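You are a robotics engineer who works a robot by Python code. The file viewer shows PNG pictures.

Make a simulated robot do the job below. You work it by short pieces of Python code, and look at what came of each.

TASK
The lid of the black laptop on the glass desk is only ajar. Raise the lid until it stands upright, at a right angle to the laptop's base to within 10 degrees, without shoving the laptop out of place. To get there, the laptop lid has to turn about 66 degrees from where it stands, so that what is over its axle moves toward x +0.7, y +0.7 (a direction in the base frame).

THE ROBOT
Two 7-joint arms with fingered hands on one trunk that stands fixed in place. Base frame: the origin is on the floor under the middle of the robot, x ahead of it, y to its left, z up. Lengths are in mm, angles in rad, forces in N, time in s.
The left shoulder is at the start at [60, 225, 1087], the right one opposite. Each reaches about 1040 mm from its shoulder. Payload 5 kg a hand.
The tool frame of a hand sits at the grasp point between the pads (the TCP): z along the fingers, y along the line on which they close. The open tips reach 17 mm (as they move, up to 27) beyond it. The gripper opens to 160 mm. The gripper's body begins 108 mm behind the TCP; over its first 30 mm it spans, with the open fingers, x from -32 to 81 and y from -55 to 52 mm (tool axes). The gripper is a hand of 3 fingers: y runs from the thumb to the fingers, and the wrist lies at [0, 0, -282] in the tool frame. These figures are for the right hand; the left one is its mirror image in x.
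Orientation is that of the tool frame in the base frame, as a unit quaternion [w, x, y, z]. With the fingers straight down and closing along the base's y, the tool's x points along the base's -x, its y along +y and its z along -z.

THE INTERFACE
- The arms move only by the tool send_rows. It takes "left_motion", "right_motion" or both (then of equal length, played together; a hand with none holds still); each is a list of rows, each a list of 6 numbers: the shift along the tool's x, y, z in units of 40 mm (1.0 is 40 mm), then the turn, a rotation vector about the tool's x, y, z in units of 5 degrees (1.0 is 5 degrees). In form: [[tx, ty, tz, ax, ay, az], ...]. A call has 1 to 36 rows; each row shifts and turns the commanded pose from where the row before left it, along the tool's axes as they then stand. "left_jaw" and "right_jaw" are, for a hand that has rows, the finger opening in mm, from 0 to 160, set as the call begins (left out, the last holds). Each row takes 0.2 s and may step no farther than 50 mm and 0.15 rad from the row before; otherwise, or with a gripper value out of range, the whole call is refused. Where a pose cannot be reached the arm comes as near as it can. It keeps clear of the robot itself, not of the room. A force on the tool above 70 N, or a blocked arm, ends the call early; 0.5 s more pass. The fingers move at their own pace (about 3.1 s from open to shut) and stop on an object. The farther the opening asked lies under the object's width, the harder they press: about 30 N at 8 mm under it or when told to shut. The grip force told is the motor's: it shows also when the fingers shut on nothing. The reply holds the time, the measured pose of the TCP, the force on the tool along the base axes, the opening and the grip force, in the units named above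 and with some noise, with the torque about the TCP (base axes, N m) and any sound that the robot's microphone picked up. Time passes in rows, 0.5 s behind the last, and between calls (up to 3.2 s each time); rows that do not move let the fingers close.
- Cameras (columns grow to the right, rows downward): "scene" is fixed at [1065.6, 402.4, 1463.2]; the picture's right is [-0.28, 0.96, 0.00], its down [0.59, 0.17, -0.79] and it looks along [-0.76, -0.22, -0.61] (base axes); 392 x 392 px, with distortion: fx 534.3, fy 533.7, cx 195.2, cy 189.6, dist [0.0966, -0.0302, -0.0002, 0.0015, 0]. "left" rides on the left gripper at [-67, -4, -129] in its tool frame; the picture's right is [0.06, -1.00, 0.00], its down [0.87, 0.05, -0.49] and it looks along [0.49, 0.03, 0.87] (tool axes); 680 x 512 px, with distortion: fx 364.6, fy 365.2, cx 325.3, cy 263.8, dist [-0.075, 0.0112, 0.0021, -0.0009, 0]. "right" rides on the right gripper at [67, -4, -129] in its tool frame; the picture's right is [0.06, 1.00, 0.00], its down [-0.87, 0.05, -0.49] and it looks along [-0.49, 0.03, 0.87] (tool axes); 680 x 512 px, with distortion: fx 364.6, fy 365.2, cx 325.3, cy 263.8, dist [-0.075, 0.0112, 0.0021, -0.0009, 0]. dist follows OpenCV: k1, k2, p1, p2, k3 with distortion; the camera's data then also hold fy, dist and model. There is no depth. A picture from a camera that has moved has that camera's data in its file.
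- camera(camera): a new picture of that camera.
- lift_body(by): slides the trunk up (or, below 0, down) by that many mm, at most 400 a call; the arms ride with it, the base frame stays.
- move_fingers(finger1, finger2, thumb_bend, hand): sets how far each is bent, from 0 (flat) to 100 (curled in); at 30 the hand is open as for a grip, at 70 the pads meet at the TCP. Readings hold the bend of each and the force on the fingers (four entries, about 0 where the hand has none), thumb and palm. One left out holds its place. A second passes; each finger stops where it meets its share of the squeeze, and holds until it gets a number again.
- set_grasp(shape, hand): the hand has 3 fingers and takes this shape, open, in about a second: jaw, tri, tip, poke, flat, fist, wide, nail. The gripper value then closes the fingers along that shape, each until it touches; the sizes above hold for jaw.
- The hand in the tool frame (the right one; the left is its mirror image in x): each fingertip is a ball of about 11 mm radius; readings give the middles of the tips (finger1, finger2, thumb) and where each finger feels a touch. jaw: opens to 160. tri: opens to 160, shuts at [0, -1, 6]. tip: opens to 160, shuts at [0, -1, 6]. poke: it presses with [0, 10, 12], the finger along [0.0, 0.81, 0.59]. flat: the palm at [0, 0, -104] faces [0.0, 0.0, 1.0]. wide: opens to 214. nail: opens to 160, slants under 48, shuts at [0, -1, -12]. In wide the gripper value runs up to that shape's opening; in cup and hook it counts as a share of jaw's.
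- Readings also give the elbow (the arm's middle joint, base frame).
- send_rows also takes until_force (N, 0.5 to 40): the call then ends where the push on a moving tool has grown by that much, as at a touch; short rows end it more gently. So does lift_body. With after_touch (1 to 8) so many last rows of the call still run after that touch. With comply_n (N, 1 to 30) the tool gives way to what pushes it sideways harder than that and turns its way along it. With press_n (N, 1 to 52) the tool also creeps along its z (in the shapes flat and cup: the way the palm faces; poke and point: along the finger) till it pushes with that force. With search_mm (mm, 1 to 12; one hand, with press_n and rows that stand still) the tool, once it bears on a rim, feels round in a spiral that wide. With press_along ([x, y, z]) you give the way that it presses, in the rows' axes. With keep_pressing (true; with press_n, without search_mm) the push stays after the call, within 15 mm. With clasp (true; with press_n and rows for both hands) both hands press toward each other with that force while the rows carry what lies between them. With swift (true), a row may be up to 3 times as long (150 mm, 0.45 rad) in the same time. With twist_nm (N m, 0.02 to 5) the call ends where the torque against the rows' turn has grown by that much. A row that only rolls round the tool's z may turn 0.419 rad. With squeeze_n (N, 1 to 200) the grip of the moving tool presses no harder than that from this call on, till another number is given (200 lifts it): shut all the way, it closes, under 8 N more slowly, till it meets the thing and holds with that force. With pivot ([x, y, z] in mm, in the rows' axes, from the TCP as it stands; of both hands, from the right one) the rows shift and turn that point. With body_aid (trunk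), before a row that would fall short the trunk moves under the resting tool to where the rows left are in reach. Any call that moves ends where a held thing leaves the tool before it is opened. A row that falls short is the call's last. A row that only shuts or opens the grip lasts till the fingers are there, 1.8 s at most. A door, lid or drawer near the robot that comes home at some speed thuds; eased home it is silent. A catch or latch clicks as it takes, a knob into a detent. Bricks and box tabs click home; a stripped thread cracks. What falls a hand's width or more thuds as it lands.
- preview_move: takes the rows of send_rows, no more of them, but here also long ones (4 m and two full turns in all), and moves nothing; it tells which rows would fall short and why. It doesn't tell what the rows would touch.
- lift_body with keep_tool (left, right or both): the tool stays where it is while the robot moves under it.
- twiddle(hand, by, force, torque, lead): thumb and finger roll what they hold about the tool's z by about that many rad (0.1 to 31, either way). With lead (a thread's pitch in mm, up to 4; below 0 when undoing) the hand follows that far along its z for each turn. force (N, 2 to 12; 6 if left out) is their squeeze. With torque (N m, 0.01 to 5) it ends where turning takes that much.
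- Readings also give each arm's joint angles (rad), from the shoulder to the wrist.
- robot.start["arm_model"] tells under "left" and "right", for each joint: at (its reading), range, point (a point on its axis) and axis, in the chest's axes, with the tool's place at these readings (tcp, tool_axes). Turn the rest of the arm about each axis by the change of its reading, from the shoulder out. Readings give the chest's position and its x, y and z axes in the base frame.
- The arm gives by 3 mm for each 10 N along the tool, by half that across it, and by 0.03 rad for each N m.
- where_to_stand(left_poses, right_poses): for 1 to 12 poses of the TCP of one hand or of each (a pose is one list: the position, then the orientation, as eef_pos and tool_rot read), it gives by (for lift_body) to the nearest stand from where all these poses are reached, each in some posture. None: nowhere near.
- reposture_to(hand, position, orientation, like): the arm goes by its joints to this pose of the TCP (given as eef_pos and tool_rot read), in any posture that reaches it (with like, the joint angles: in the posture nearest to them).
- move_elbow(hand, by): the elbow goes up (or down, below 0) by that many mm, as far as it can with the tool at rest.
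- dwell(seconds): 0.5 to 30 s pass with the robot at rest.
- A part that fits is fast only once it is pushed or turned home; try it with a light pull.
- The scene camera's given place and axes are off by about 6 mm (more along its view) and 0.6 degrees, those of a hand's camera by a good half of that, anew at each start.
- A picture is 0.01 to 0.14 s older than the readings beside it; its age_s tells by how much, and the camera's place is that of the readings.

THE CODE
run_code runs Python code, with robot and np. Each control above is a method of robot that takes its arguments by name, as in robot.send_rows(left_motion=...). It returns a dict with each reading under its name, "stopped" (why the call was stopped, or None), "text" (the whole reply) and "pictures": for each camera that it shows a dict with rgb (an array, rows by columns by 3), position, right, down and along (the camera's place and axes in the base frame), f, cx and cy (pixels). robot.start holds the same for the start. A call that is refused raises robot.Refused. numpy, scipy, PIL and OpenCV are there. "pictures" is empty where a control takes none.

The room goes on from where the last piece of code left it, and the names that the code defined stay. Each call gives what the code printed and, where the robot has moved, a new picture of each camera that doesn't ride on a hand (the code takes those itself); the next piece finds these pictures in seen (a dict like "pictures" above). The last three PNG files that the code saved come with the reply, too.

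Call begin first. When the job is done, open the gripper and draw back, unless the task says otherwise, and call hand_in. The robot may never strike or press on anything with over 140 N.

Request:
begin()

```text
The code runs in /workdir/runs/start0.
time_s: 0.0
left_eef_pos: [412.8, 385.7, 1201.5]
left_tool_rot: [0.001, 0.0, 1.0, 0.001]
left_wrist_force: [-0.6, -0.3, -0.1]
left_wrist_torque: [-0.04, 0.0, -0.01]
left_finger_gap: 160.0
left_finger_force: 0.0
left_shape: jaw
left_bend: [30.0, 30.0, 30.0]
left_finger forces: [0.0, 0.0, 0.0, 0.1, 0.1, 0.1]
left_fingertips: [[-14.6, 90.8, 6.7], [15.6, 91.0, 5.3], [-0.2, -92.0, 5.4]]
left_joint angles: [0.201, -0.099, 0.143, 1.71, -0.911, 1.829, 0.955]
left_elbow: [58.1, 357.9, 1467.0]
right_eef_pos: [527.1, 70.8, 1130.8]
right_tool_rot: [0.0, 0.002, 1.0, 0.0]
right_wrist_force: [-0.1, -0.4, 0.3]
right_wrist_torque: [-0.04, -0.02, -0.01]
right_finger_gap: 159.9
right_finger_force: 0.0
right_shape: jaw
right_bend: [30.0, 30.0, 30.0]
right_finger forces: [0.0, 0.0, 0.1, 0.1, 0.0, 0.0]
right_fingertips: [[14.9, 89.9, 6.7], [-14.8, 89.7, 7.1], [-0.6, -92.1, 5.2]]
right_joint angles: [-0.686, 0.623, 0.014, 1.339, -0.794, 1.698, -1.312]
right_elbow: [264.8, -170.8, 1428.1]
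trunk travel left (down, up): [-475.0, 115.0]
chest position: [1.3, 0.3, 1086.3]
chest axes: [[1.0, 0.0002, -0.0001], [-0.0002, 1.0, -0.0001], [0.0001, 0.0001, 1.0]]
at 0 s; pictures: scene
```

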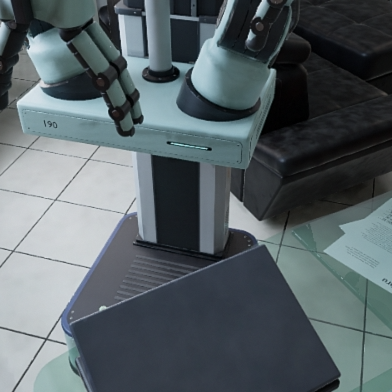

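```python
from PIL import Image
import json
print(robot.start.keys())
def save(p,name,s=1):
    im=Image.fromarray(p['rgb'])
    if s!=1: im=im.resize((int(im.width*s),int(im.height*s)),Image.LANCZOS)
    im.save(name)
def cam(c):
    r=robot.camera(camera=c)
    return r['pictures'][c]
L0=cam('left');R0=cam('right');S0=cam('scene')
save(L0,'l.png',1.5);save(R0,'r.png',1.5);save(S0,'s.png',2.5)
for p in (L0,R0,S0): print({k:v for k,v in p.items() if k!='rgb'})
print(robot.start['arm_model'])
```

```text
dict_keys(['stopped', 'text', 'time_s', 'left_eef_pos', 'left_tool_rot', 'left_wrist_force', 'left_wrist_torque', 'left_finger_gap', 'left_finger_force', 'left_shape', 'left_bend', 'left_finger forces', 'left_fingertips', 'left_joint angles', 'left_elbow', 'right_eef_pos', 'right_tool_rot', 'right_wrist_force', 'right_wrist_torque', 'right_finger_gap', 'right_finger_force', 'right_shape', 'right_bend', 'right_finger forces', 'right_fingertips', 'right_joint angles', 'right_elbow', 'trunk travel left (down, up)', 'chest position', 'chest axes', 'pictures', 'arm_model'])
{'position': array([ 480. ,  380.5, 1332.1]), 'right': array([-0.0622, -0.9981,  0.0024]), 'down': array([-0.8691,  0.0554,  0.4915]), 'along': array([-0.4907,  0.0286, -0.8708]), 'f': 364.6, 'cx': 325.3, 'cy': 263.8, 'fy': 365.2, 'dist': array([-0.075 ,  0.0112,  0.0021, -0.0009,  0.    ]), 'model': 'radial', 'age_s': 0.123}
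{'position': array([ 459.5,   65.9, 1259.5]), 'right': array([-6.140e-02,  9.981e-01, -4.000e-04]), 'down': array([0.8703, 0.0538, 0.4896]), 'along': array([ 0.4886,  0.0296, -0.872 ]), 'f': 364.6, 'cx': 325.3, 'cy': 263.8, 'fy': 365.2, 'dist': array([-0.075 ,  0.0112,  0.0021, -0.0009,  0.    ]), 'model': 'radial', 'age_s': 0.105}
{'position': array([1065.6,  402.4, 1463.2]), 'right': array([-0.2763,  0.9611,  0.    ]), 'down': array([ 0.5864,  0.1686, -0.7923]), 'along': array([-0.7614, -0.2189, -0.6102]), 'f': 534.3, 'cx': 195.2, 'cy': 189.6, 'fy': 533.7, 'dist': array([ 0.0966, -0.0302, -0.0002,  0.0015,  0.    ]), 'model': 'radial', 'age_s': 0.114}
{'left': {'at': [0.20089, -0.10001, 0.14399, 1.71077, -0.91176, 1.82928, 0.95435], 'range': [[-2.25147, 2.25147], [-1.46608, 2.05949], [-2.56563, 2.56563], [0.03491, 2.56563], [-2.86234, 2.86234], [-2.86234, 2.86234], [-3.00197, 3.00197]], 'point': [[59.9, 166.2, -160.3], [59.9, 224.7, 0.1], [48.1, 263.5, 113.6], [59.3, 357.5, 381.2], [173.7, 375.0, 411.2], [413.4, 384.7, 397.2], [413.4, 384.7, 327.2]], 'axis': [[-0.0001, 0.3428, 0.9394], [-0.1994, 0.9205, -0.3359], [0.0979, -0.3224, -0.9416], [-0.0575, 0.9427, -0.3287], [-0.9975, -0.0405, 0.0584], [-0.5009, 0.7064, 0.5002], [-0.0001, -0.0001, 1.0]], 'slides': [False, False, False, False, False, False, False], 'tcp': [413.4, 384.8, 115.5], 'tool_axes': [[-1.0, -0.0002, -0.0001], [-0.0002, 1.0, 0.0001], [0.0001, 0.0001, -1.0]]}, 'right': {'at': [-0.68557, 0.62361, 0.01379, 1.33919, -0.7936, 1.69803, -1.31284], 'range': [[-2.25147, 2.25147], [-1.46608, 2.05949], [-2.56563, 2.56563], [0.03491, 2.56563], [-2.86234, 2.86234], [-2.86234, 2.86234], [-3.00197, 3.00197]], 'point': [[59.9, -166.4, -160.4], [59.9, -224.9, 0.1], [114.4, -216.7, 107.2], [265.6, -170.3, 343.0], [357.1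, -95.9, 362.5], [526.9, 70.0, 325.4], [526.9, 70.1, 255.4]], 'axis': [[0.0001, 0.343, -0.9393], [-0.6331, 0.7271, 0.2655], [0.452, 0.0688, 0.8894], [-0.6418, 0.7176, 0.2706], [0.7068, 0.6904, -0.1544], [-0.22, 0.8379, -0.4995], [0.0, 0.0008, -1.0]], 'slides': [False, False, False, False, False, False, False], 'tcp': [526.9, 70.3, 43.6], 'tool_axes': [[-1.0, 0.0012, 0.0], [0.0012, 1.0, 0.0008], [0.0, 0.0008, -1.0]]}}
at 0 s; pictures: l.png, r.png, s.png
```

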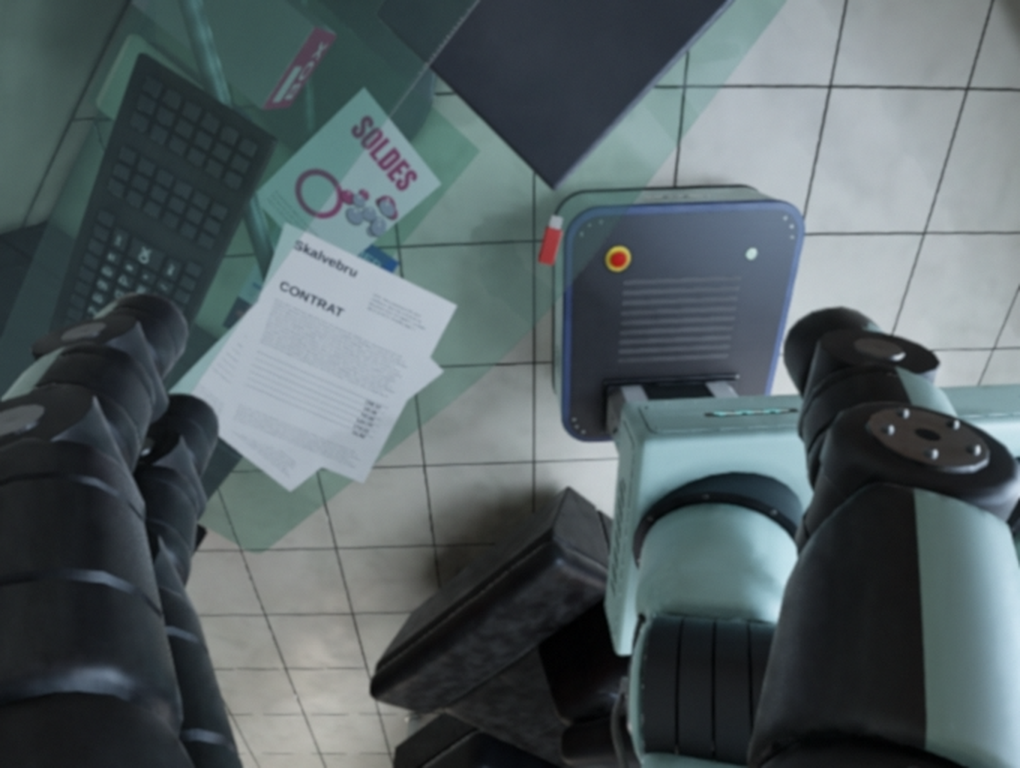

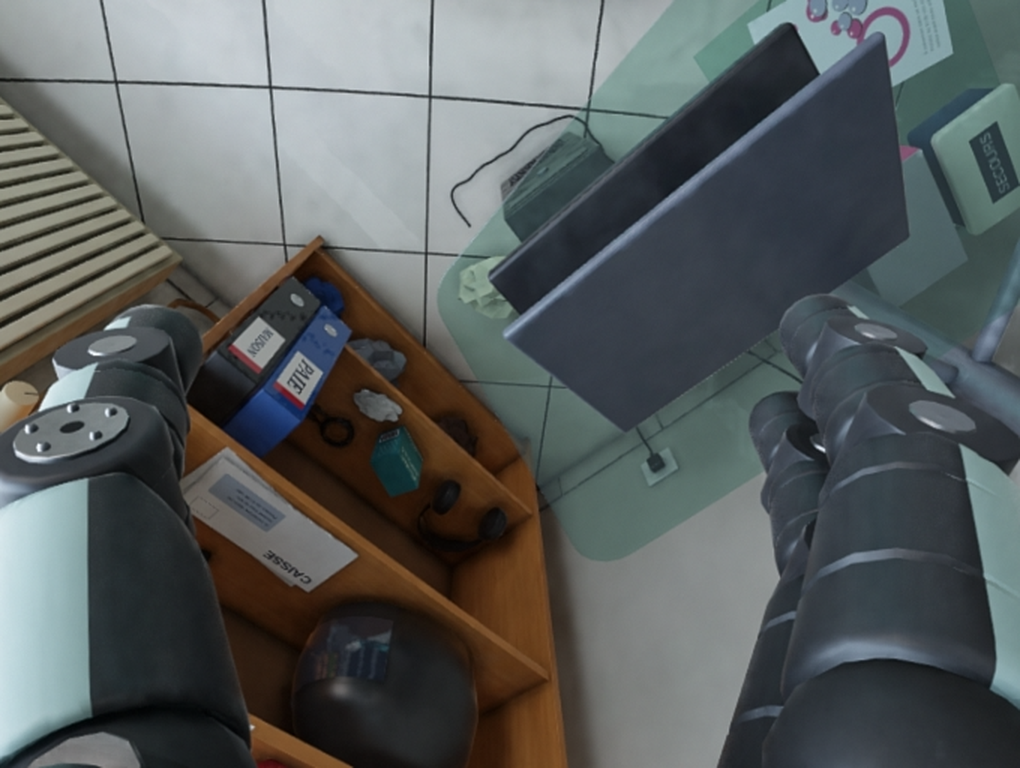

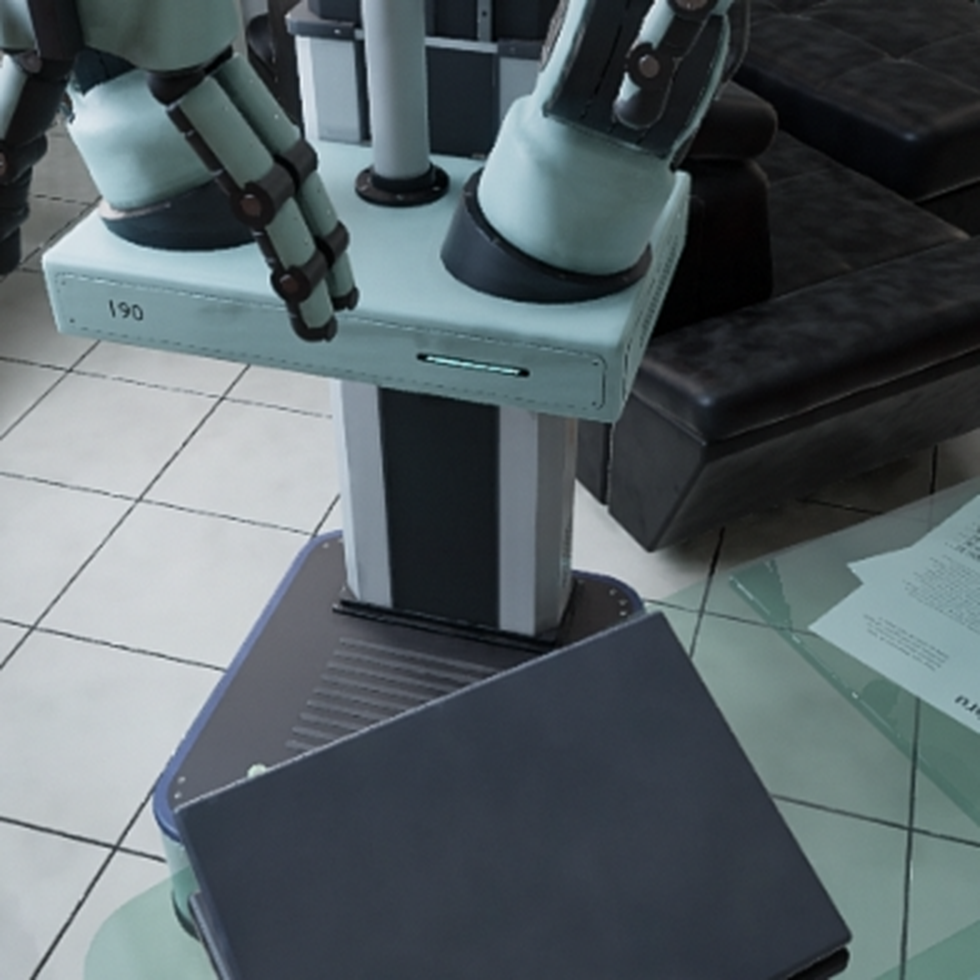

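```python
import cv2
from scipy.spatial.transform import Rotation as Rot
np.set_printoptions(precision=3,suppress=True)
def K(p): return np.array([[p['f'],0,p['cx']],[0,p['fy'],p['cy']],[0,0,1]])
def ray(p,uv,s=1):
    uv=(np.array(uv,float)+0.5)/s-0.5
    n=cv2.undistortPointsIter(uv.reshape(1,1,2),K(p),np.array(p['dist']),None,None,(3,100,1e-9)).ravel()
    d=n[0]*p['right']+n[1]*p['down']+p['along']
    return np.array(p['position']),d/np.linalg.norm(d)
def proj(p,X):
    X=np.atleast_2d(X)-p['position']
    c=np.stack([X@p['right'],X@p['down'],X@p['along']],1)
    return cv2.projectPoints(c,np.zeros(3),np.zeros(3),K(p),np.array(p['dist']))[0].reshape(-1,2)
def tri(rays):
    A=np.zeros((3,3));b=np.zeros(3)
    for o,d in rays:
        M=np.eye(3)-np.outer(d,d);A+=M;b+=M@o
    X=np.linalg.solve(A,b)
    return X,[round(float(np.linalg.norm(np.cross(X-o,d))),1) for o,d in rays]
def onz(r,z):
    o,d=r;return o+d*(z-o[2])/d[2]
FL=tri([ray(S0,(660,612),2.5),ray(R0,(882,34),1.5),ray(L0,(553,188),1.5)])
FR=tri([ray(S0,(176,808),2.5),ray(R0,(505,335),1.5)])
HL=tri([ray(S0,(850,937),2.5),ray(R0,(909,237),1.5),ray(L0,(430,67),1.5)])
print(FL,FR,HL)
print(onz(ray(R0,(625,431),1.5),HL[0][2]))
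for z in (720,740,760,780): print(z,onz(ray(R0,(790,24),1.5),z),onz(ray(R0,(490,275),1.5),z))
```

```text
(array([400.387, 329.668, 838.995]), [1.6, 3.7, 3.9]) (array([636.888,  91.117, 837.117]), [0.5, 0.5]) (array([531.435, 461.037, 746.238]), [22.9, 18.8, 37.5])
[782.477 239.338 746.238]
720 [381.013 319.992 720.   ] [621.935  77.456 720.   ]
740 [383.922 310.573 740.   ] [615.913  77.028 740.   ]
760 [386.832 301.153 760.   ] [609.892  76.599 760.   ]
780 [389.741 291.734 780.   ] [603.87   76.171 780.   ]
at 0 s; pictures: none, as the robot has not moved
```

```python
a,b,c=ray(S0,(850,937),2.5),ray(R0,(909,237),1.5),ray(L0,(430,67),1.5)
print(tri([a,b]),tri([a,c]),tri([b,c]))
def crop(p,box,name,s=4,gam=1.0):
    a=(255*(p['rgb']/255.)**gam).astype(np.uint8)
    im=Image.fromarray(a).crop(box); im=im.resize((im.width*s,im.height*s),Image.BICUBIC); im.save(name)
crop(L0,(230,0,530,200),'l.png',4,0.6)
crop(R0,(300,0,680,320),'r.png',3,0.6)
crop(S0,(40,220,392,392),'s.png',3,0.6)
```

```text
(array([545.875, 479.769, 744.512]), [1.2, 1.2]) (array([510.617, 460.536, 692.912]), [23.7, 23.7]) (array([518.489, 423.296, 818.64 ]), [14.6, 14.6])
at 0 s; pictures: l.png, r.png, s.png
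```

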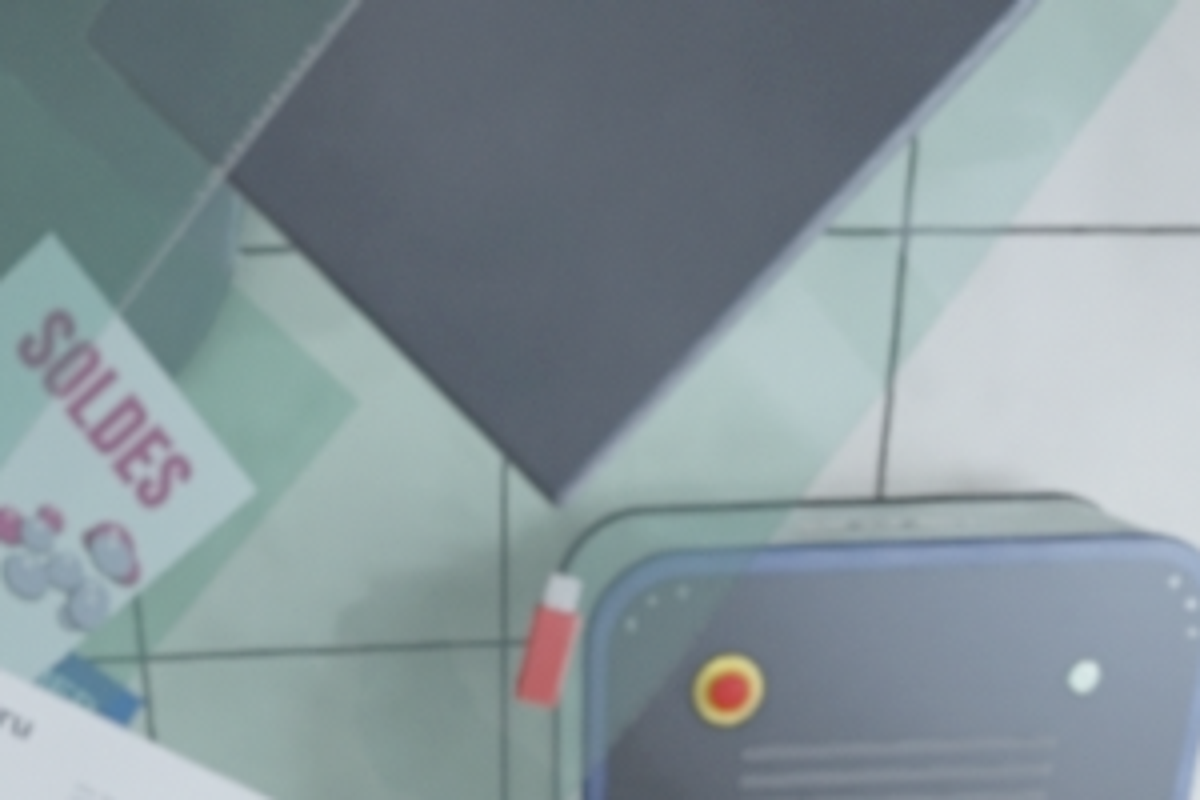

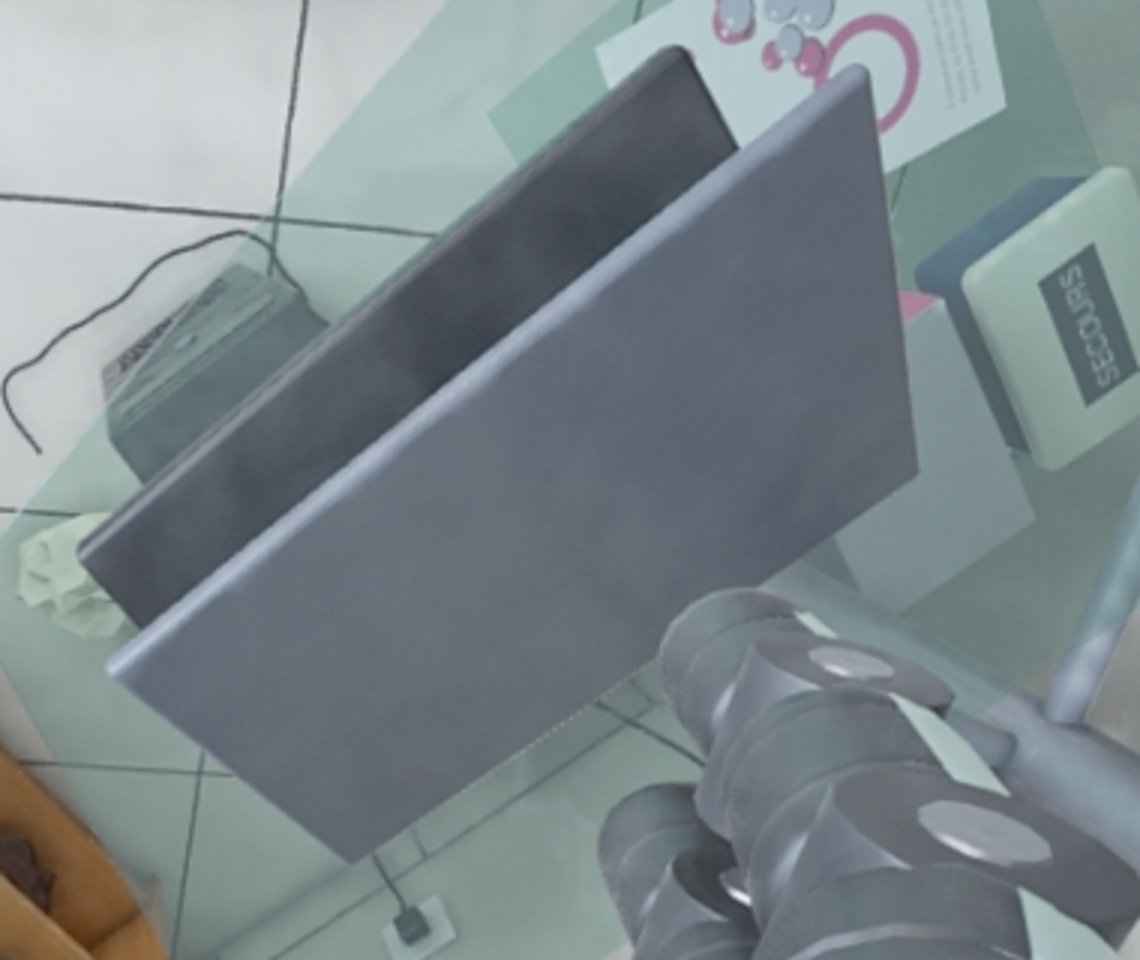

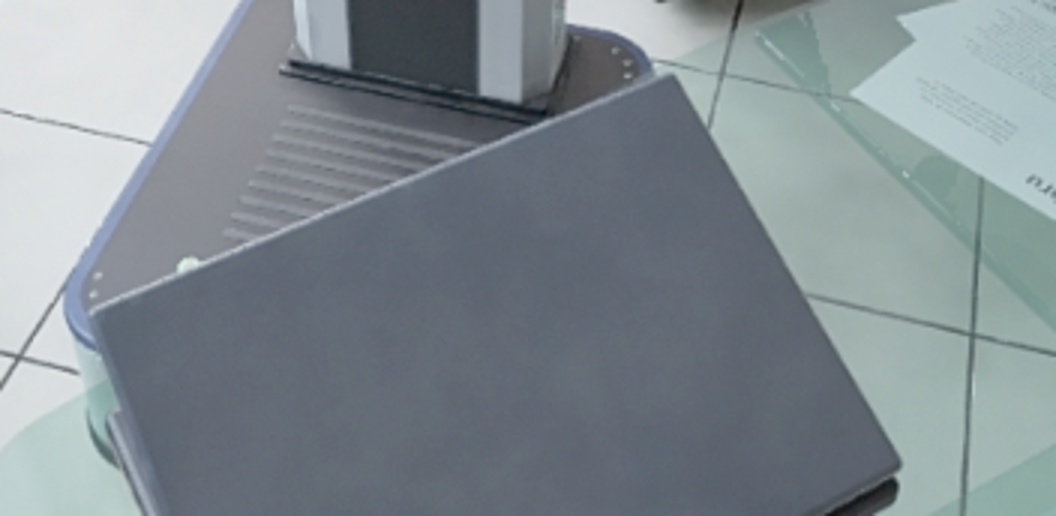

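```python
c=ray(L0,(88+230*4,37),4)
HL=tri([a,b,c]);print(HL)
for p,n in ((L0,'L'),(R0,'R'),(S0,'S')):
    print(n,proj(p,[FL[0],FR[0],HL[0]]))
# glass edge plane in left cam
for z in (730,800,900,1000,1100,1200):
    print(z,onz(ray(L0,(358+920,0),4),z),onz(ray(L0,(120+920,310),4),z))
crop(L0,(0,0,340,400),'l.png',3,0.6)
```

```text
(array([549.663, 476.865, 748.795]), [1.6, 5.1, 5.3])
L [[ 367.24   128.114]
 [ 585.423 -106.599]
 [ 250.346   12.981]]
R [[586.147  26.445]
 [336.835 222.956]
 [604.03  161.207]]
S [[262.782 244.236]
 [ 69.719 322.964]
 [338.622 374.073]]
730 [561.395 382.339 730.   ] [467.466 478.346 730.   ]
800 [551.932 382.125 800.   ] [468.923 466.971 800.   ]
900 [538.413 381.82  900.   ] [471.005 450.72  900.   ]
1000 [ 524.895  381.514 1000.   ] [ 473.086  434.469 1000.   ]
1100 [ 511.376  381.209 1100.   ] [ 475.168  418.218 1100.   ]
1200 [ 497.858  380.903 1200.   ] [ 477.25   401.967 1200.   ]
at 0 s; pictures: l.png
```

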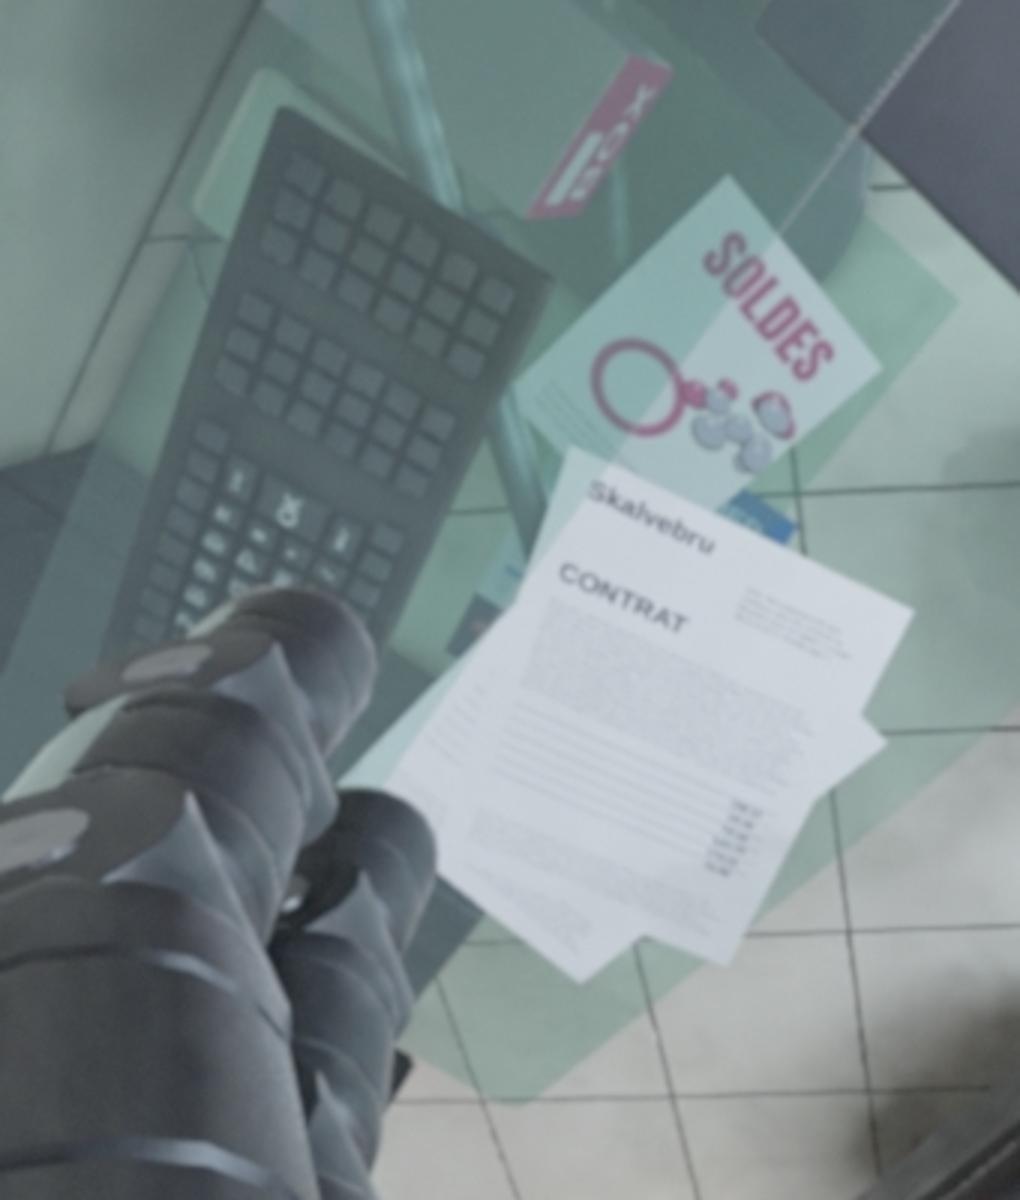

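```python
state=dict(robot.start)
def upd(r):
    global state
    state.update({k:v for k,v in r.items() if k!='pictures'}); return r
def q2R(q): return Rot.from_quat([q[1],q[2],q[3],q[0]])
def R2q(R):
    q=R.as_quat(); return [float(q[3]),float(q[0]),float(q[1]),float(q[2])]
def pose(h): return np.array(state[h+'_eef_pos'],float),q2R(state[h+'_tool_rot'])
def rows_between(p0,R0_,p1,R1_,step=25,astep=0.09,n=None):
    rv=(R0_.inv()*R1_).as_rotvec()
    if n is None: n=max(1,int(np.ceil(max(np.linalg.norm(p1-p0)/step,np.linalg.norm(rv)/astep))))
    rows=[]
    for i in range(n):
        Ri=R0_*Rot.from_rotvec(rv*i/n)
        rows.append([float(v) for v in np.r_[Ri.inv().apply((p1-p0)/n)/40,np.degrees(rv/n)/5]])
    return rows
def show(h):
    print('t',state['time_s'],'stop',state['stopped'],h,state[h+'_eef_pos'],state[h+'_tool_rot'],'F',state[h+'_wrist_force'],'T',state[h+'_wrist_torque'],'gap',state[h+'_finger_gap'],'ff',state[h+'_finger forces'])
def goto(h,p1,R1_=None,step=25,astep=0.09,**kw):
    p0,R0_=pose(h)
    if R1_ is None: R1_=R0_
    rows=rows_between(p0,R0_,np.array(p1,float),R1_,step,astep)
    for i in range(0,len(rows),36):
        r=upd(robot.send_rows(**{h+'_motion':rows[i:i+36]},**kw))
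        if r['stopped']: break
    show(h); return r
def prev(h,p1,R1_=None):
    p0,R0_=pose(h)
    if R1_ is None: R1_=R0_
    rows=rows_between(p0,R0_,np.array(p1,float),R1_,45,0.14)
    print(robot.preview_move(**{h+'_motion':rows})['text'])
Rdown=q2R([0,0,1,0])
Rz=lambda d:Rot.from_euler('z',d,degrees=True)
Ry=lambda d:Rot.from_euler('y',d,degrees=True)
Rx=lambda d:Rot.from_euler('x',d,degrees=True)
Rt=Rz(45)*Ry(-15)*Rdown
print(Rt.as_matrix())
prev('right',[420,20,1130],Rt)
```

```text
[[-0.683 -0.707  0.183]
 [-0.683  0.707  0.183]
 [-0.259  0.    -0.966]]
every row is in reach
right fingertips at the last pose, as now bent (base frame): [[347.0, 74.0, 1119.0], [368.0, 94.0, 1127.0], [486.0, -45.0, 1125.0]]
at 0 s; pictures: scene
```

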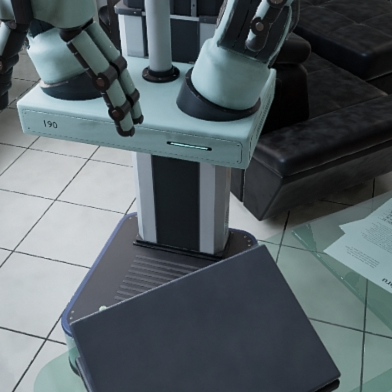

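```python
goto('right',[420,20,1130],Rt)
R1=cam('right');save(R1,'r.png',2)
print(state['right_joint angles'],state['right_elbow'])
```

```text
t 2.5 stop None right [420.7, 20.3, 1129.1] [0.121, -0.382, 0.915, 0.049] F [0.3, -0.1, 0.2] T [0.0, -0.01, -0.02] gap 160.0 ff [0.0, 0.1, 0.1, 0.0, 0.0, 0.1]
[-0.576, 0.169, 0.197, 1.983, -0.654, 1.171, -1.761] [144.0, -300.5, 1477.1]
at 2 s; pictures: scene, r.png
```

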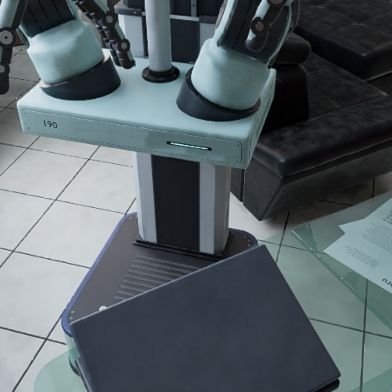

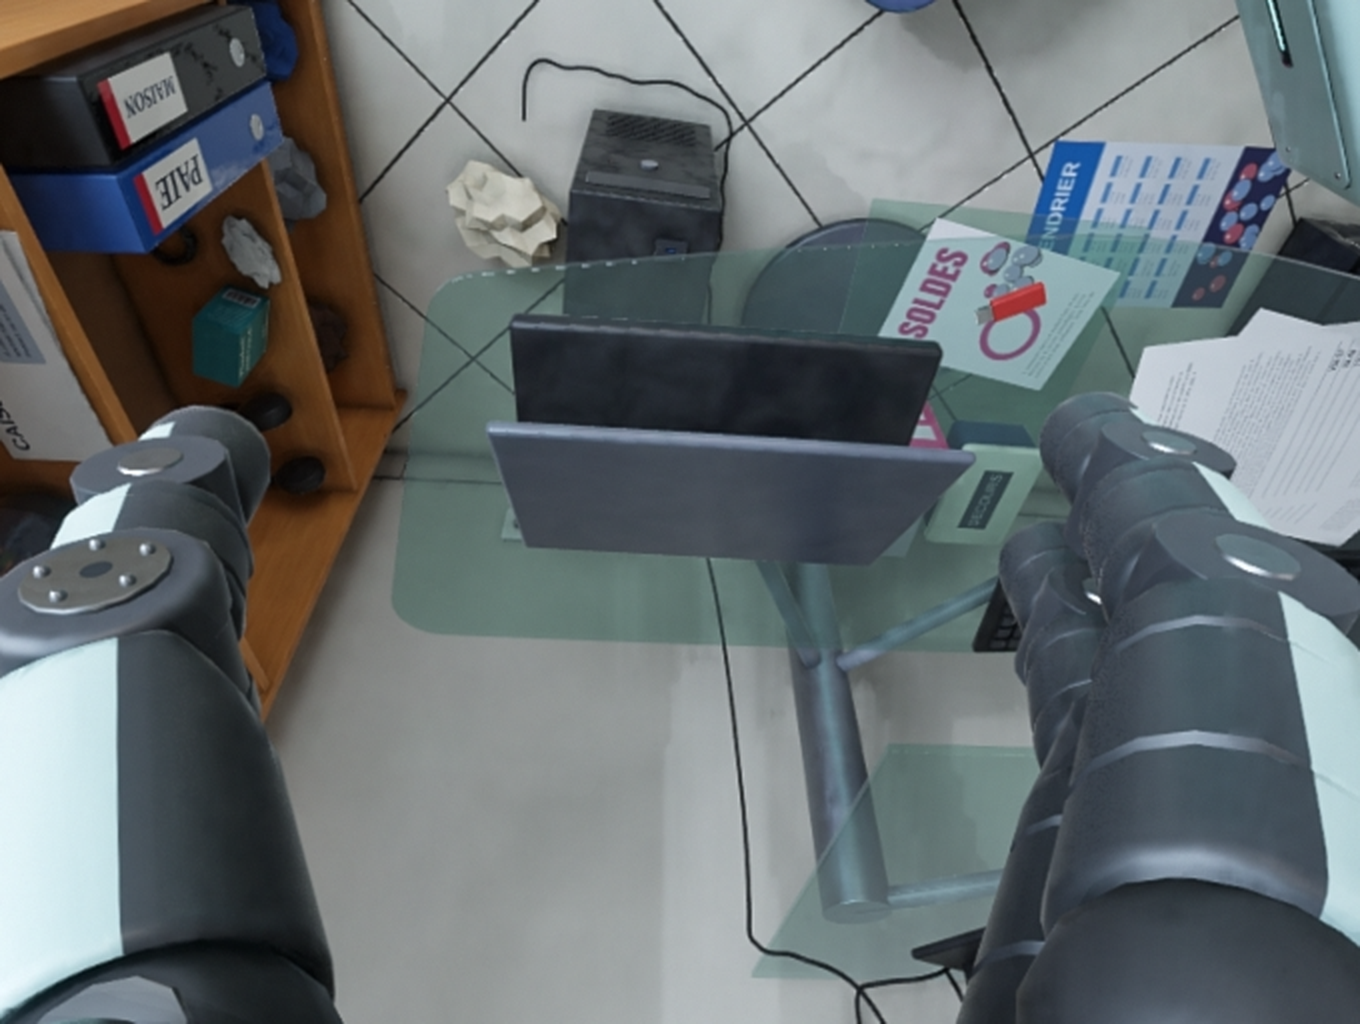

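```python
o,d1=ray(L0,(358+920,0),4);_,d2=ray(L0,(120+920,310),4);n=np.cross(d1,d2)
def onplane(r,o,n):
    o2,d=r;return o2+d*((o-o2)@n)/(d@n)
c1=onplane(ray(R1,(888,745),2),o,n);print(c1,onplane(ray(R1,(1030,753),2),o,n))
print('back corner',onz(ray(R1,(752,976),2),c1[2]))
FL=tri([ray(S0,(660,612),2.5),ray(R0,(882,34),1.5),ray(L0,(553,188),1.5),ray(R1,(973,457),2)])
FR=tri([ray(S0,(176,808),2.5),ray(R0,(505,335),1.5),ray(R1,(487,427),2)])
HL=tri([ray(S0,(850,937),2.5),ray(R0,(909,237),1.5),ray(L0,(88+230*4,37),4),ray(R1,(868,564),2)])
HR=tri([ray(R0,(625,431),1.5),ray(R1,(526,546),2)])
BL=tri([ray(R0,(792,25),1.5),ray(R1,(940,346),2)])
BR=tri([ray(R0,(490,277),1.5),ray(R1,(511,319),2)])
for k in 'FL FR HL HR BL BR'.split(): print(k,eval(k))
print('usb',tri([ray(L0,(550,243),1.5),ray(R1,(1015,301),2)]))
```

```text
[527.944 379.745 990.457] [457.647 451.353 992.189]
back corner [937.446 798.47  990.457]
FL (array([399.339, 329.658, 837.368]), [1.5, 3.0, 4.7, 1.5])
FR (array([637.422,  91.064, 837.91 ]), [0.9, 0.7, 1.0])
HL (array([548.619, 477.369, 746.875]), [1.3, 4.0, 6.6, 2.5])
HR (array([775.617, 234.994, 757.967]), [0.6, 0.6])
BL (array([381.961, 324.405, 711.303]), [2.2, 2.2])
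BR (array([622.8  ,  76.594, 727.039]), [1.2, 1.2])
usb (array([322.352, 319.445, 715.192]), [3.0, 3.0])
at 2 s; pictures: none, as the robot has not moved
```

```python
U=np.array([1,1,0])/2**.5;V=np.array([1,-1,0])/2**.5;Z=np.array([0,0,1.])
def W(u,v,z): return u*U+v*V+z*Z
def uvz(p): p=np.array(p);return np.array([p@U,p@V,p[2]])
print(proj(S0,c1)*2.5)
t=tri([ray(R1,(888,745),2),ray(S0,(728,568),2.5)]);print(t,uvz(t[0]))
for k in 'FL FR HL HR BL BR'.split(): print(k,uvz(eval(k)[0]))
def Rpush(th,yaw=45):
    t=np.radians(th);y=np.radians(yaw);f=np.array([np.cos(y),np.sin(y),0])
    z=np.cos(t)*f-np.sin(t)*Z;x=np.sin(t)*f+np.cos(t)*Z
    return Rot.from_matrix(np.stack([x,np.cross(z,x),z],1))
ps=[list(W(*p))+R2q(Rpush(th)) for p,th in (((450,250,800),15),((530,250,790),15),((580,250,880),15),((700,250,930),15))]
print(robot.where_to_stand(right_poses=[[float(x) for x in p] for p in ps])['text'])
prev('right',W(430,250,950),Rpush(25))
crop(S0,(250,190,392,392),'s.png',5,0.8)
```

```text
[[730.053 579.71 ]]
(array([525.114, 376.228, 994.123]), [1.8, 1.8]) [637.345 105.278 994.123]
FL [515.478  49.272 837.368]
FR [515.117 386.333 837.91 ]
HL [725.483  50.381 746.875]
HR [714.609 382.278 757.967]
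BL [499.476  40.698 711.303]
BR [494.546 386.226 727.039]
by: 0.0
right hand would fall short: row 18, 19, 20, 21, 22, 23 (row 18: joint 4 at its end (1 is at the shoulder); short by 7.0 mm and 0.105 rad; another posture of the arm reaches the last pose; with body_aid the robot looks for a place from which the rows are in reach)
right fingertips at the last pose, as now bent (base frame): [[552.0, 71.0, 961.0], [543.0, 62.0, 934.0], [418.0, 195.0, 949.0]]
at 2 s; pictures: scene, s.png
```

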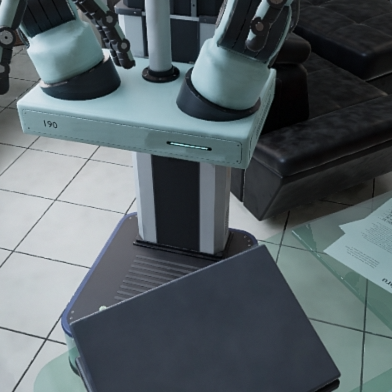

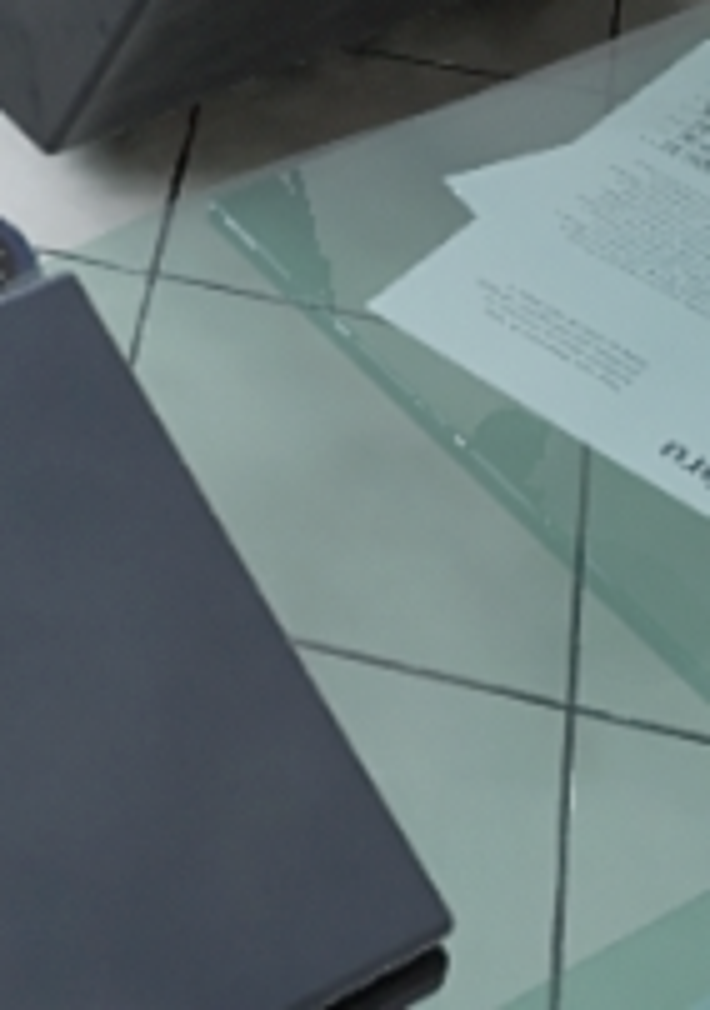

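```python
from scipy.optimize import least_squares
AM=robot.start['arm_model']
def fk(h,q,chest=None):
    m=AM[h];R=np.eye(3);t=np.zeros(3);pts=[]
    for i in range(7):
        p=np.array(m['point'][i]);ax=np.array(m['axis'][i]);ax=ax/np.linalg.norm(ax)
        pts.append(R@p+t)
        Ri=Rot.from_rotvec(ax*(q[i]-m['at'][i])).as_matrix()
        t=R@(p-Ri@p)+t;R=R@Ri
    c=np.array(state['chest position']) if chest is None else chest
    return R@np.array(m['tcp'])+t+c,Rot.from_matrix(R@np.array(m['tool_axes']).T),np.array(pts)+c
print(fk('right',state['right_joint angles'])[0],state['right_eef_pos'])
def ik(h,p,R,q0,chest=None,w=0.5):
    rg=np.array(AM[h]['range'])
    def f(q):
        a,b,_=fk(h,q,chest);return np.r_[a-p,300*(b.inv()*R).as_rotvec(),w*(q-q0)]
    s=least_squares(f,np.clip(q0,rg[:,0]+.06,rg[:,1]-.06),bounds=(rg[:,0]+.05,rg[:,1]-.05))
    return s.x,np.linalg.norm(s.fun[:6])
rng=np.random.default_rng(0)
rg=np.array(AM['right']['range'])
for th in (15,):
  for i in range(14):
    q,e=ik('right',W(450,250,810),Rpush(th),rng.uniform(rg[:,0],rg[:,1])*0.7)
    if e<1:
        pts=fk('right',q)[2];print(q,pts[3].round(),pts[5].round())
```

```text
[ 420.904   18.73  1128.43 ] [420.7, 20.3, 1129.1]
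[ 0.005  1.338  0.306  2.366  0.173 -1.721  1.282] [ 461. -235. 1143.] [303. -51. 883.]
[ 0.694  1.787  0.804  2.366  0.034 -1.3    0.219] [ 376. -398.  903.] [302. -51. 883.]
[ 0.71   1.804  0.813  2.366  0.037 -1.29   0.188] [ 371. -400.  896.] [302. -51. 883.]
[-0.268  1.286  0.084  2.366  2.256  1.851 -2.69 ] [ 442. -149. 1195.] [302. -51. 883.]
[-1.601  1.97  -0.891  2.366  0.877 -1.909 -2.952] [  80.  176. 1042.] [302. -51. 883.]
[ 0.897  2.009  0.905  2.366  0.086 -1.187 -0.178] [ 306. -400.  818.] [302. -51. 883.]
[ 0.469  1.586  0.66   2.366  0.04  -1.445  0.612] [ 430. -363.  997.] [302. -51. 883.]
[ 0.534  1.638  0.704  2.366  0.033 -1.403  0.505] [ 417. -376.  971.] [302. -51. 883.]
[ 0.263  1.449  0.509  2.366  0.085 -1.575  0.928] [ 455. -311. 1071.] [303. -51. 883.]
at 2 s; pictures: none, as the robot has not moved
```

```python
print('paie',tri([ray(R0,(298,378),1.5),ray(R1,(172,183),2)]))
print('maison',tri([ray(R0,(257,345),1.5),ray(R1,(147,100),2)]))
print('floor corner',onz(ray(R0,(320,238),1.5),0),onz(ray(R0,(525,440),1.5),0),onz(ray(R1,(405,392),2),0))
for z in (0,400,700): print('slats',onz(ray(R0,(180,258),1.5),z))
qc=np.array(state['right_joint angles'])
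for q0 in ([0.005,1.338,0.306,2.366,0.173,-1.721,1.282],[-0.268,1.286,0.084,2.366,2.256,1.851,-2.69],[-0.3,0.9,0.2,2.2,-0.5,1.0,1.5]):
    q=np.array(q0)
    print('--')
    for p,th in (((430,250,1000),35),((440,250,900),20),((450,250,800),15),((530,250,790),15),((580,250,880),15),((700,250,930),15)):
        q,e=ik('right',W(*p),Rpush(th),q);pts=fk('right',q)[2];print(p,q,round(e,1),pts[3].round())
```

```text
paie (array([ 832.719, -184.571,  573.621]), [2.0, 2.0])
maison (array([ 780.199, -232.976,  577.82 ]), [0.5, 0.5])
floor corner [ 773.243 -302.95     0.   ] [1298.221  218.888    0.   ] [1300.418  225.675    0.   ]
slats [ 834.966 -643.82     0.   ]
slats [ 715.723 -418.423  400.   ]
slats [ 626.291 -249.375  700.   ]
--
(430, 250, 1000) [-0.278  0.502  0.445  2.465  0.623 -0.686  0.956] 0.0 [ 272. -267. 1428.]
(440, 250, 900) [ 0.021  1.064  0.513  2.516  0.366 -1.49   1.14 ] 1.7 [ 429. -271. 1246.]
(450, 250, 800) [ 0.09   1.389  0.358  2.349  0.126 -1.681  1.177] 0.0 [ 462. -259. 1113.]
(530, 250, 790) [-0.02   1.406  0.381  2.124  0.127 -1.485  1.181] 0.0 [ 463. -214. 1122.]
(580, 250, 880) [-0.118  1.219  0.464  2.095  0.242 -1.287  1.136] 0.0 [ 445. -202. 1208.]
(700, 250, 930) [-0.277  1.22   0.46   1.723  0.261 -0.92   1.035] 0.0 [ 431. -145. 1228.]
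--
(430, 250, 1000) [-1.099  0.511 -0.487  2.465  2.812  0.611 -1.697] 0.0 [ 180. -158. 1466.]
(440, 250, 900) [-0.91   1.017 -0.407  2.516  2.493  1.629 -2.011] 1.7 [ 294.  -28. 1351.]
(450, 250, 800) [-0.869  1.415 -0.408  2.349  2.356  2.062 -2.145] 0.0 [ 333.   45. 1214.]
(530, 250, 790) [-0.818  1.392 -0.346  2.124  2.511  1.732 -2.035] 0.0 [ 345.   30. 1217.]
(580, 250, 880) [-0.848  1.168 -0.321  2.095  2.626  1.404 -1.93 ] 0.0 [ 324.   -4. 1298.]
(700, 250, 930) [-0.826  1.169 -0.267  1.723  2.776  0.955 -1.792] 0.0 [ 329.   -8. 1296.]
--
(430, 250, 1000) [-0.764  0.463 -0.106  2.465  0.259 -0.604  1.394] 0.0 [ 218. -206. 1458.]
(440, 250, 900) [-0.417  0.948  0.08   2.516  0.327 -1.543  1.604] 1.7 [ 379. -159. 1326.]
(450, 250, 800) [-0.269  1.312  0.071  2.349  0.285 -1.866  1.637] 0.0 [ 444. -145. 1185.]
(530, 250, 790) [-0.369  1.328  0.063  2.124  0.25  -1.621  1.626] 0.0 [ 433. -107. 1192.]
(580, 250, 880) [-0.474  1.126  0.08   2.095  0.252 -1.345  1.577] 0.0 [ 397. -107. 1276.]
(700, 250, 930) [-0.579  1.145  0.057  1.723  0.185 -0.928  1.495] 0.0 [ 379.  -71. 1281.]
at 2 s; pictures: none, as the robot has not moved
```

```python
pA=W(440,250,1020);RA=Rpush(35)
qA,e=ik('right',pA,RA,np.array([-0.6,0.5,0.1,2.4,0.3,-0.6,1.3]));print(qA,e)
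for s in np.linspace(0,1,11):
    p,R,pts=fk('right',qc+(qA-qc)*s);print(round(s,1),p.round(),uvz(p).round(),R.as_matrix()[:,2],pts[3].round())
```

```text
[-0.662  0.428  0.029  2.421  0.384 -0.529  1.215] 0.0005742737514309723
0.0 [ 421.   19. 1128.] [ 311.  284. 1128.] [ 0.184  0.182 -0.966] [ 145. -299. 1474.]
0.1 [ 422.   49. 1110.] [ 332.  264. 1110.] [ 0.183  0.27  -0.945] [ 153. -292. 1473.]
0.2 [ 422.   77. 1094.] [ 353.  244. 1094.] [ 0.187  0.355 -0.916] [ 161. -285. 1473.]
0.3 [ 424.  101. 1081.] [ 371.  228. 1081.] [ 0.199  0.433 -0.879] [ 169. -279. 1471.]
0.4 [ 427.  122. 1069.] [ 388.  216. 1069.] [ 0.222  0.5   -0.837] [ 177. -272. 1470.]
0.5 [ 433.  138. 1059.] [ 404.  208. 1059.] [ 0.256  0.555 -0.792] [ 185. -265. 1468.]
0.6 [ 441.  149. 1051.] [ 417.  206. 1051.] [ 0.303  0.595 -0.745] [ 192. -257. 1467.]
0.7 [ 451.  155. 1043.] [ 428.  209. 1043.] [ 0.361  0.618 -0.699] [ 199. -250. 1465.]
0.8 [ 462.  154. 1035.] [ 436.  218. 1035.] [ 0.428  0.623 -0.654] [ 206. -242. 1462.]
0.9 [ 475.  147. 1027.] [ 440.  232. 1027.] [ 0.502  0.61  -0.613] [ 213. -235. 1460.]
1.0 [ 488.  134. 1020.] [ 440.  250. 1020.] [ 0.579  0.579 -0.574] [ 220. -227. 1457.]
at 2 s; pictures: none, as the robot has not moved
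```

```python
r=upd(robot.reposture_to(hand='right',position=[float(x) for x in pA],orientation=R2q(RA),like=[float(x) for x in qA]))
show('right');print(state['right_joint angles'],state['right_elbow'],state['chest position'])
R2=cam('right');save(R2,'r.png',2)
```

```text
t 8.3 stop None right [488.5, 134.0, 1019.8] [-0.177, 0.819, 0.34, 0.428] F [0.0, 0.9, 0.7] T [0.01, -0.01, -0.01] gap 160.0 ff [0.1, 0.1, 0.0, 0.0, 0.1, 0.1]
[-0.627, 0.433, 0.066, 2.421, 0.407, -0.538, 1.187] [225.6, -232.0, 1454.9] [1.3, 0.1, 1086.6]
at 8 s; pictures: scene, r.png
```

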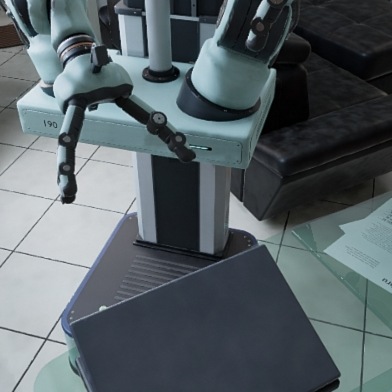

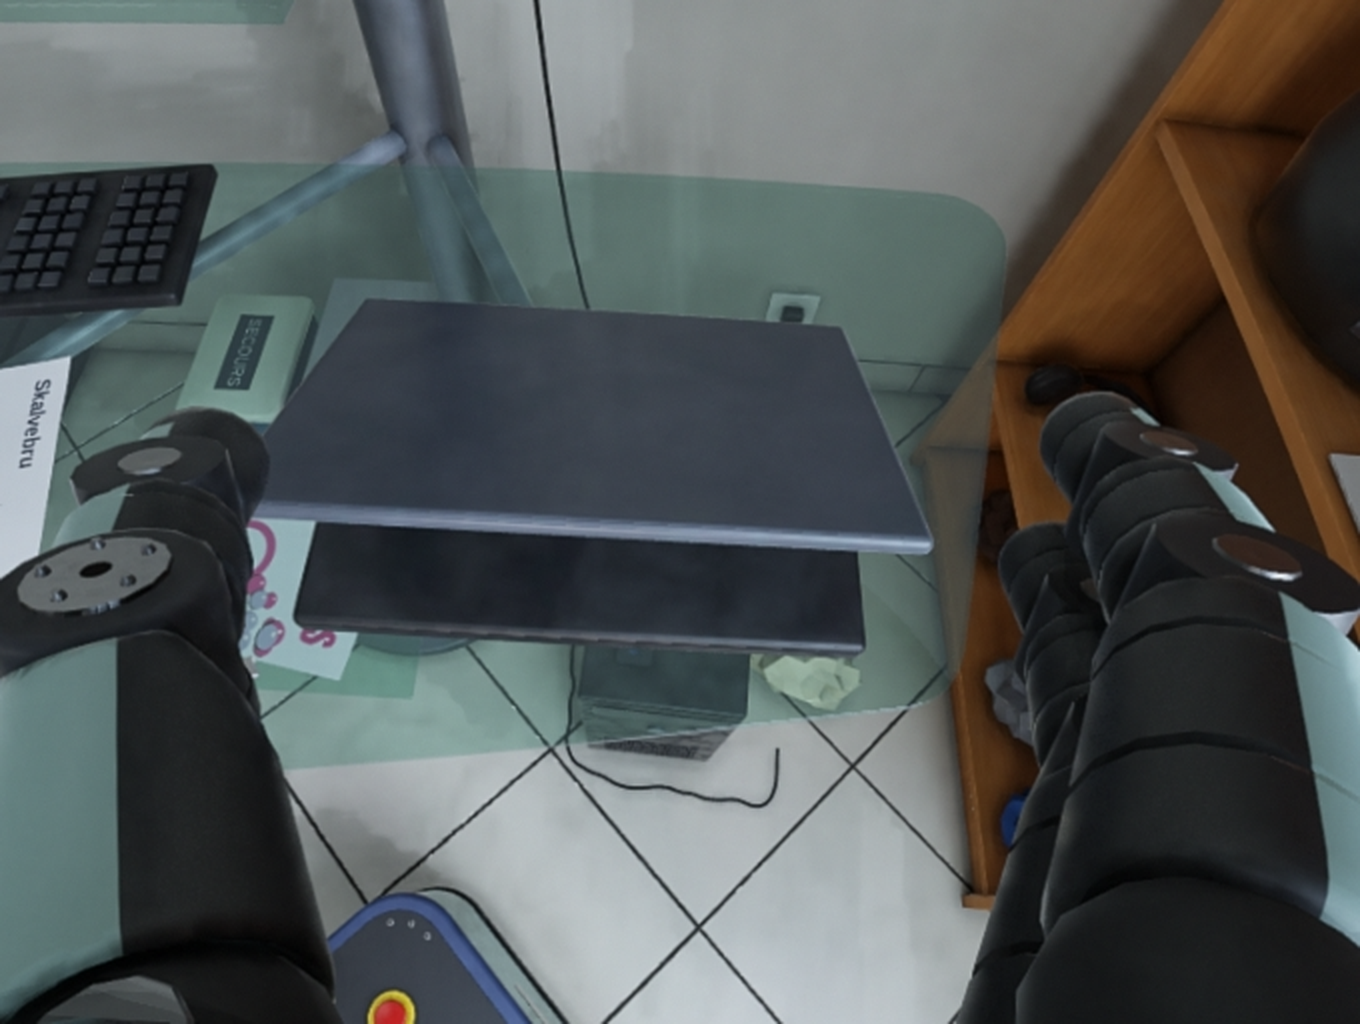

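```python
prev('right',W(440,240,900),Rpush(30))
goto('right',W(440,240,900),Rpush(30))
R3=cam('right');save(R3,'r3.png',2)
print(state['right_joint angles'],state['right_elbow'],state['chest position'])
prev('right',W(440,230,815),Rpush(15))
```

```text
every row is in reach
right fingertips at the last pose, as now bent (base frame): [[553.0, 87.0, 910.0], [542.0, 76.0, 884.0], [418.0, 210.0, 898.0]]
t 9.7 stop None right [478.9, 141.7, 900.4] [-0.192, 0.801, 0.33, 0.46] F [-0.6, 0.2, 0.6] T [0.01, -0.02, -0.02] gap 160.0 ff [0.0, 0.0, 0.0, 0.1, 0.1, 0.0]
[-0.487, 0.826, 0.11, 2.494, 0.367, -1.169, 1.459] [341.0, -160.2, 1370.7] [-0.1, -0.4, 1087.2]
every row is in reach
right fingertips at the last pose, as now bent (base frame): [[545.0, 92.0, 828.0], [540.0, 86.0, 799.0], [413.0, 217.0, 813.0]]
at 10 s; pictures: scene, r3.png
```

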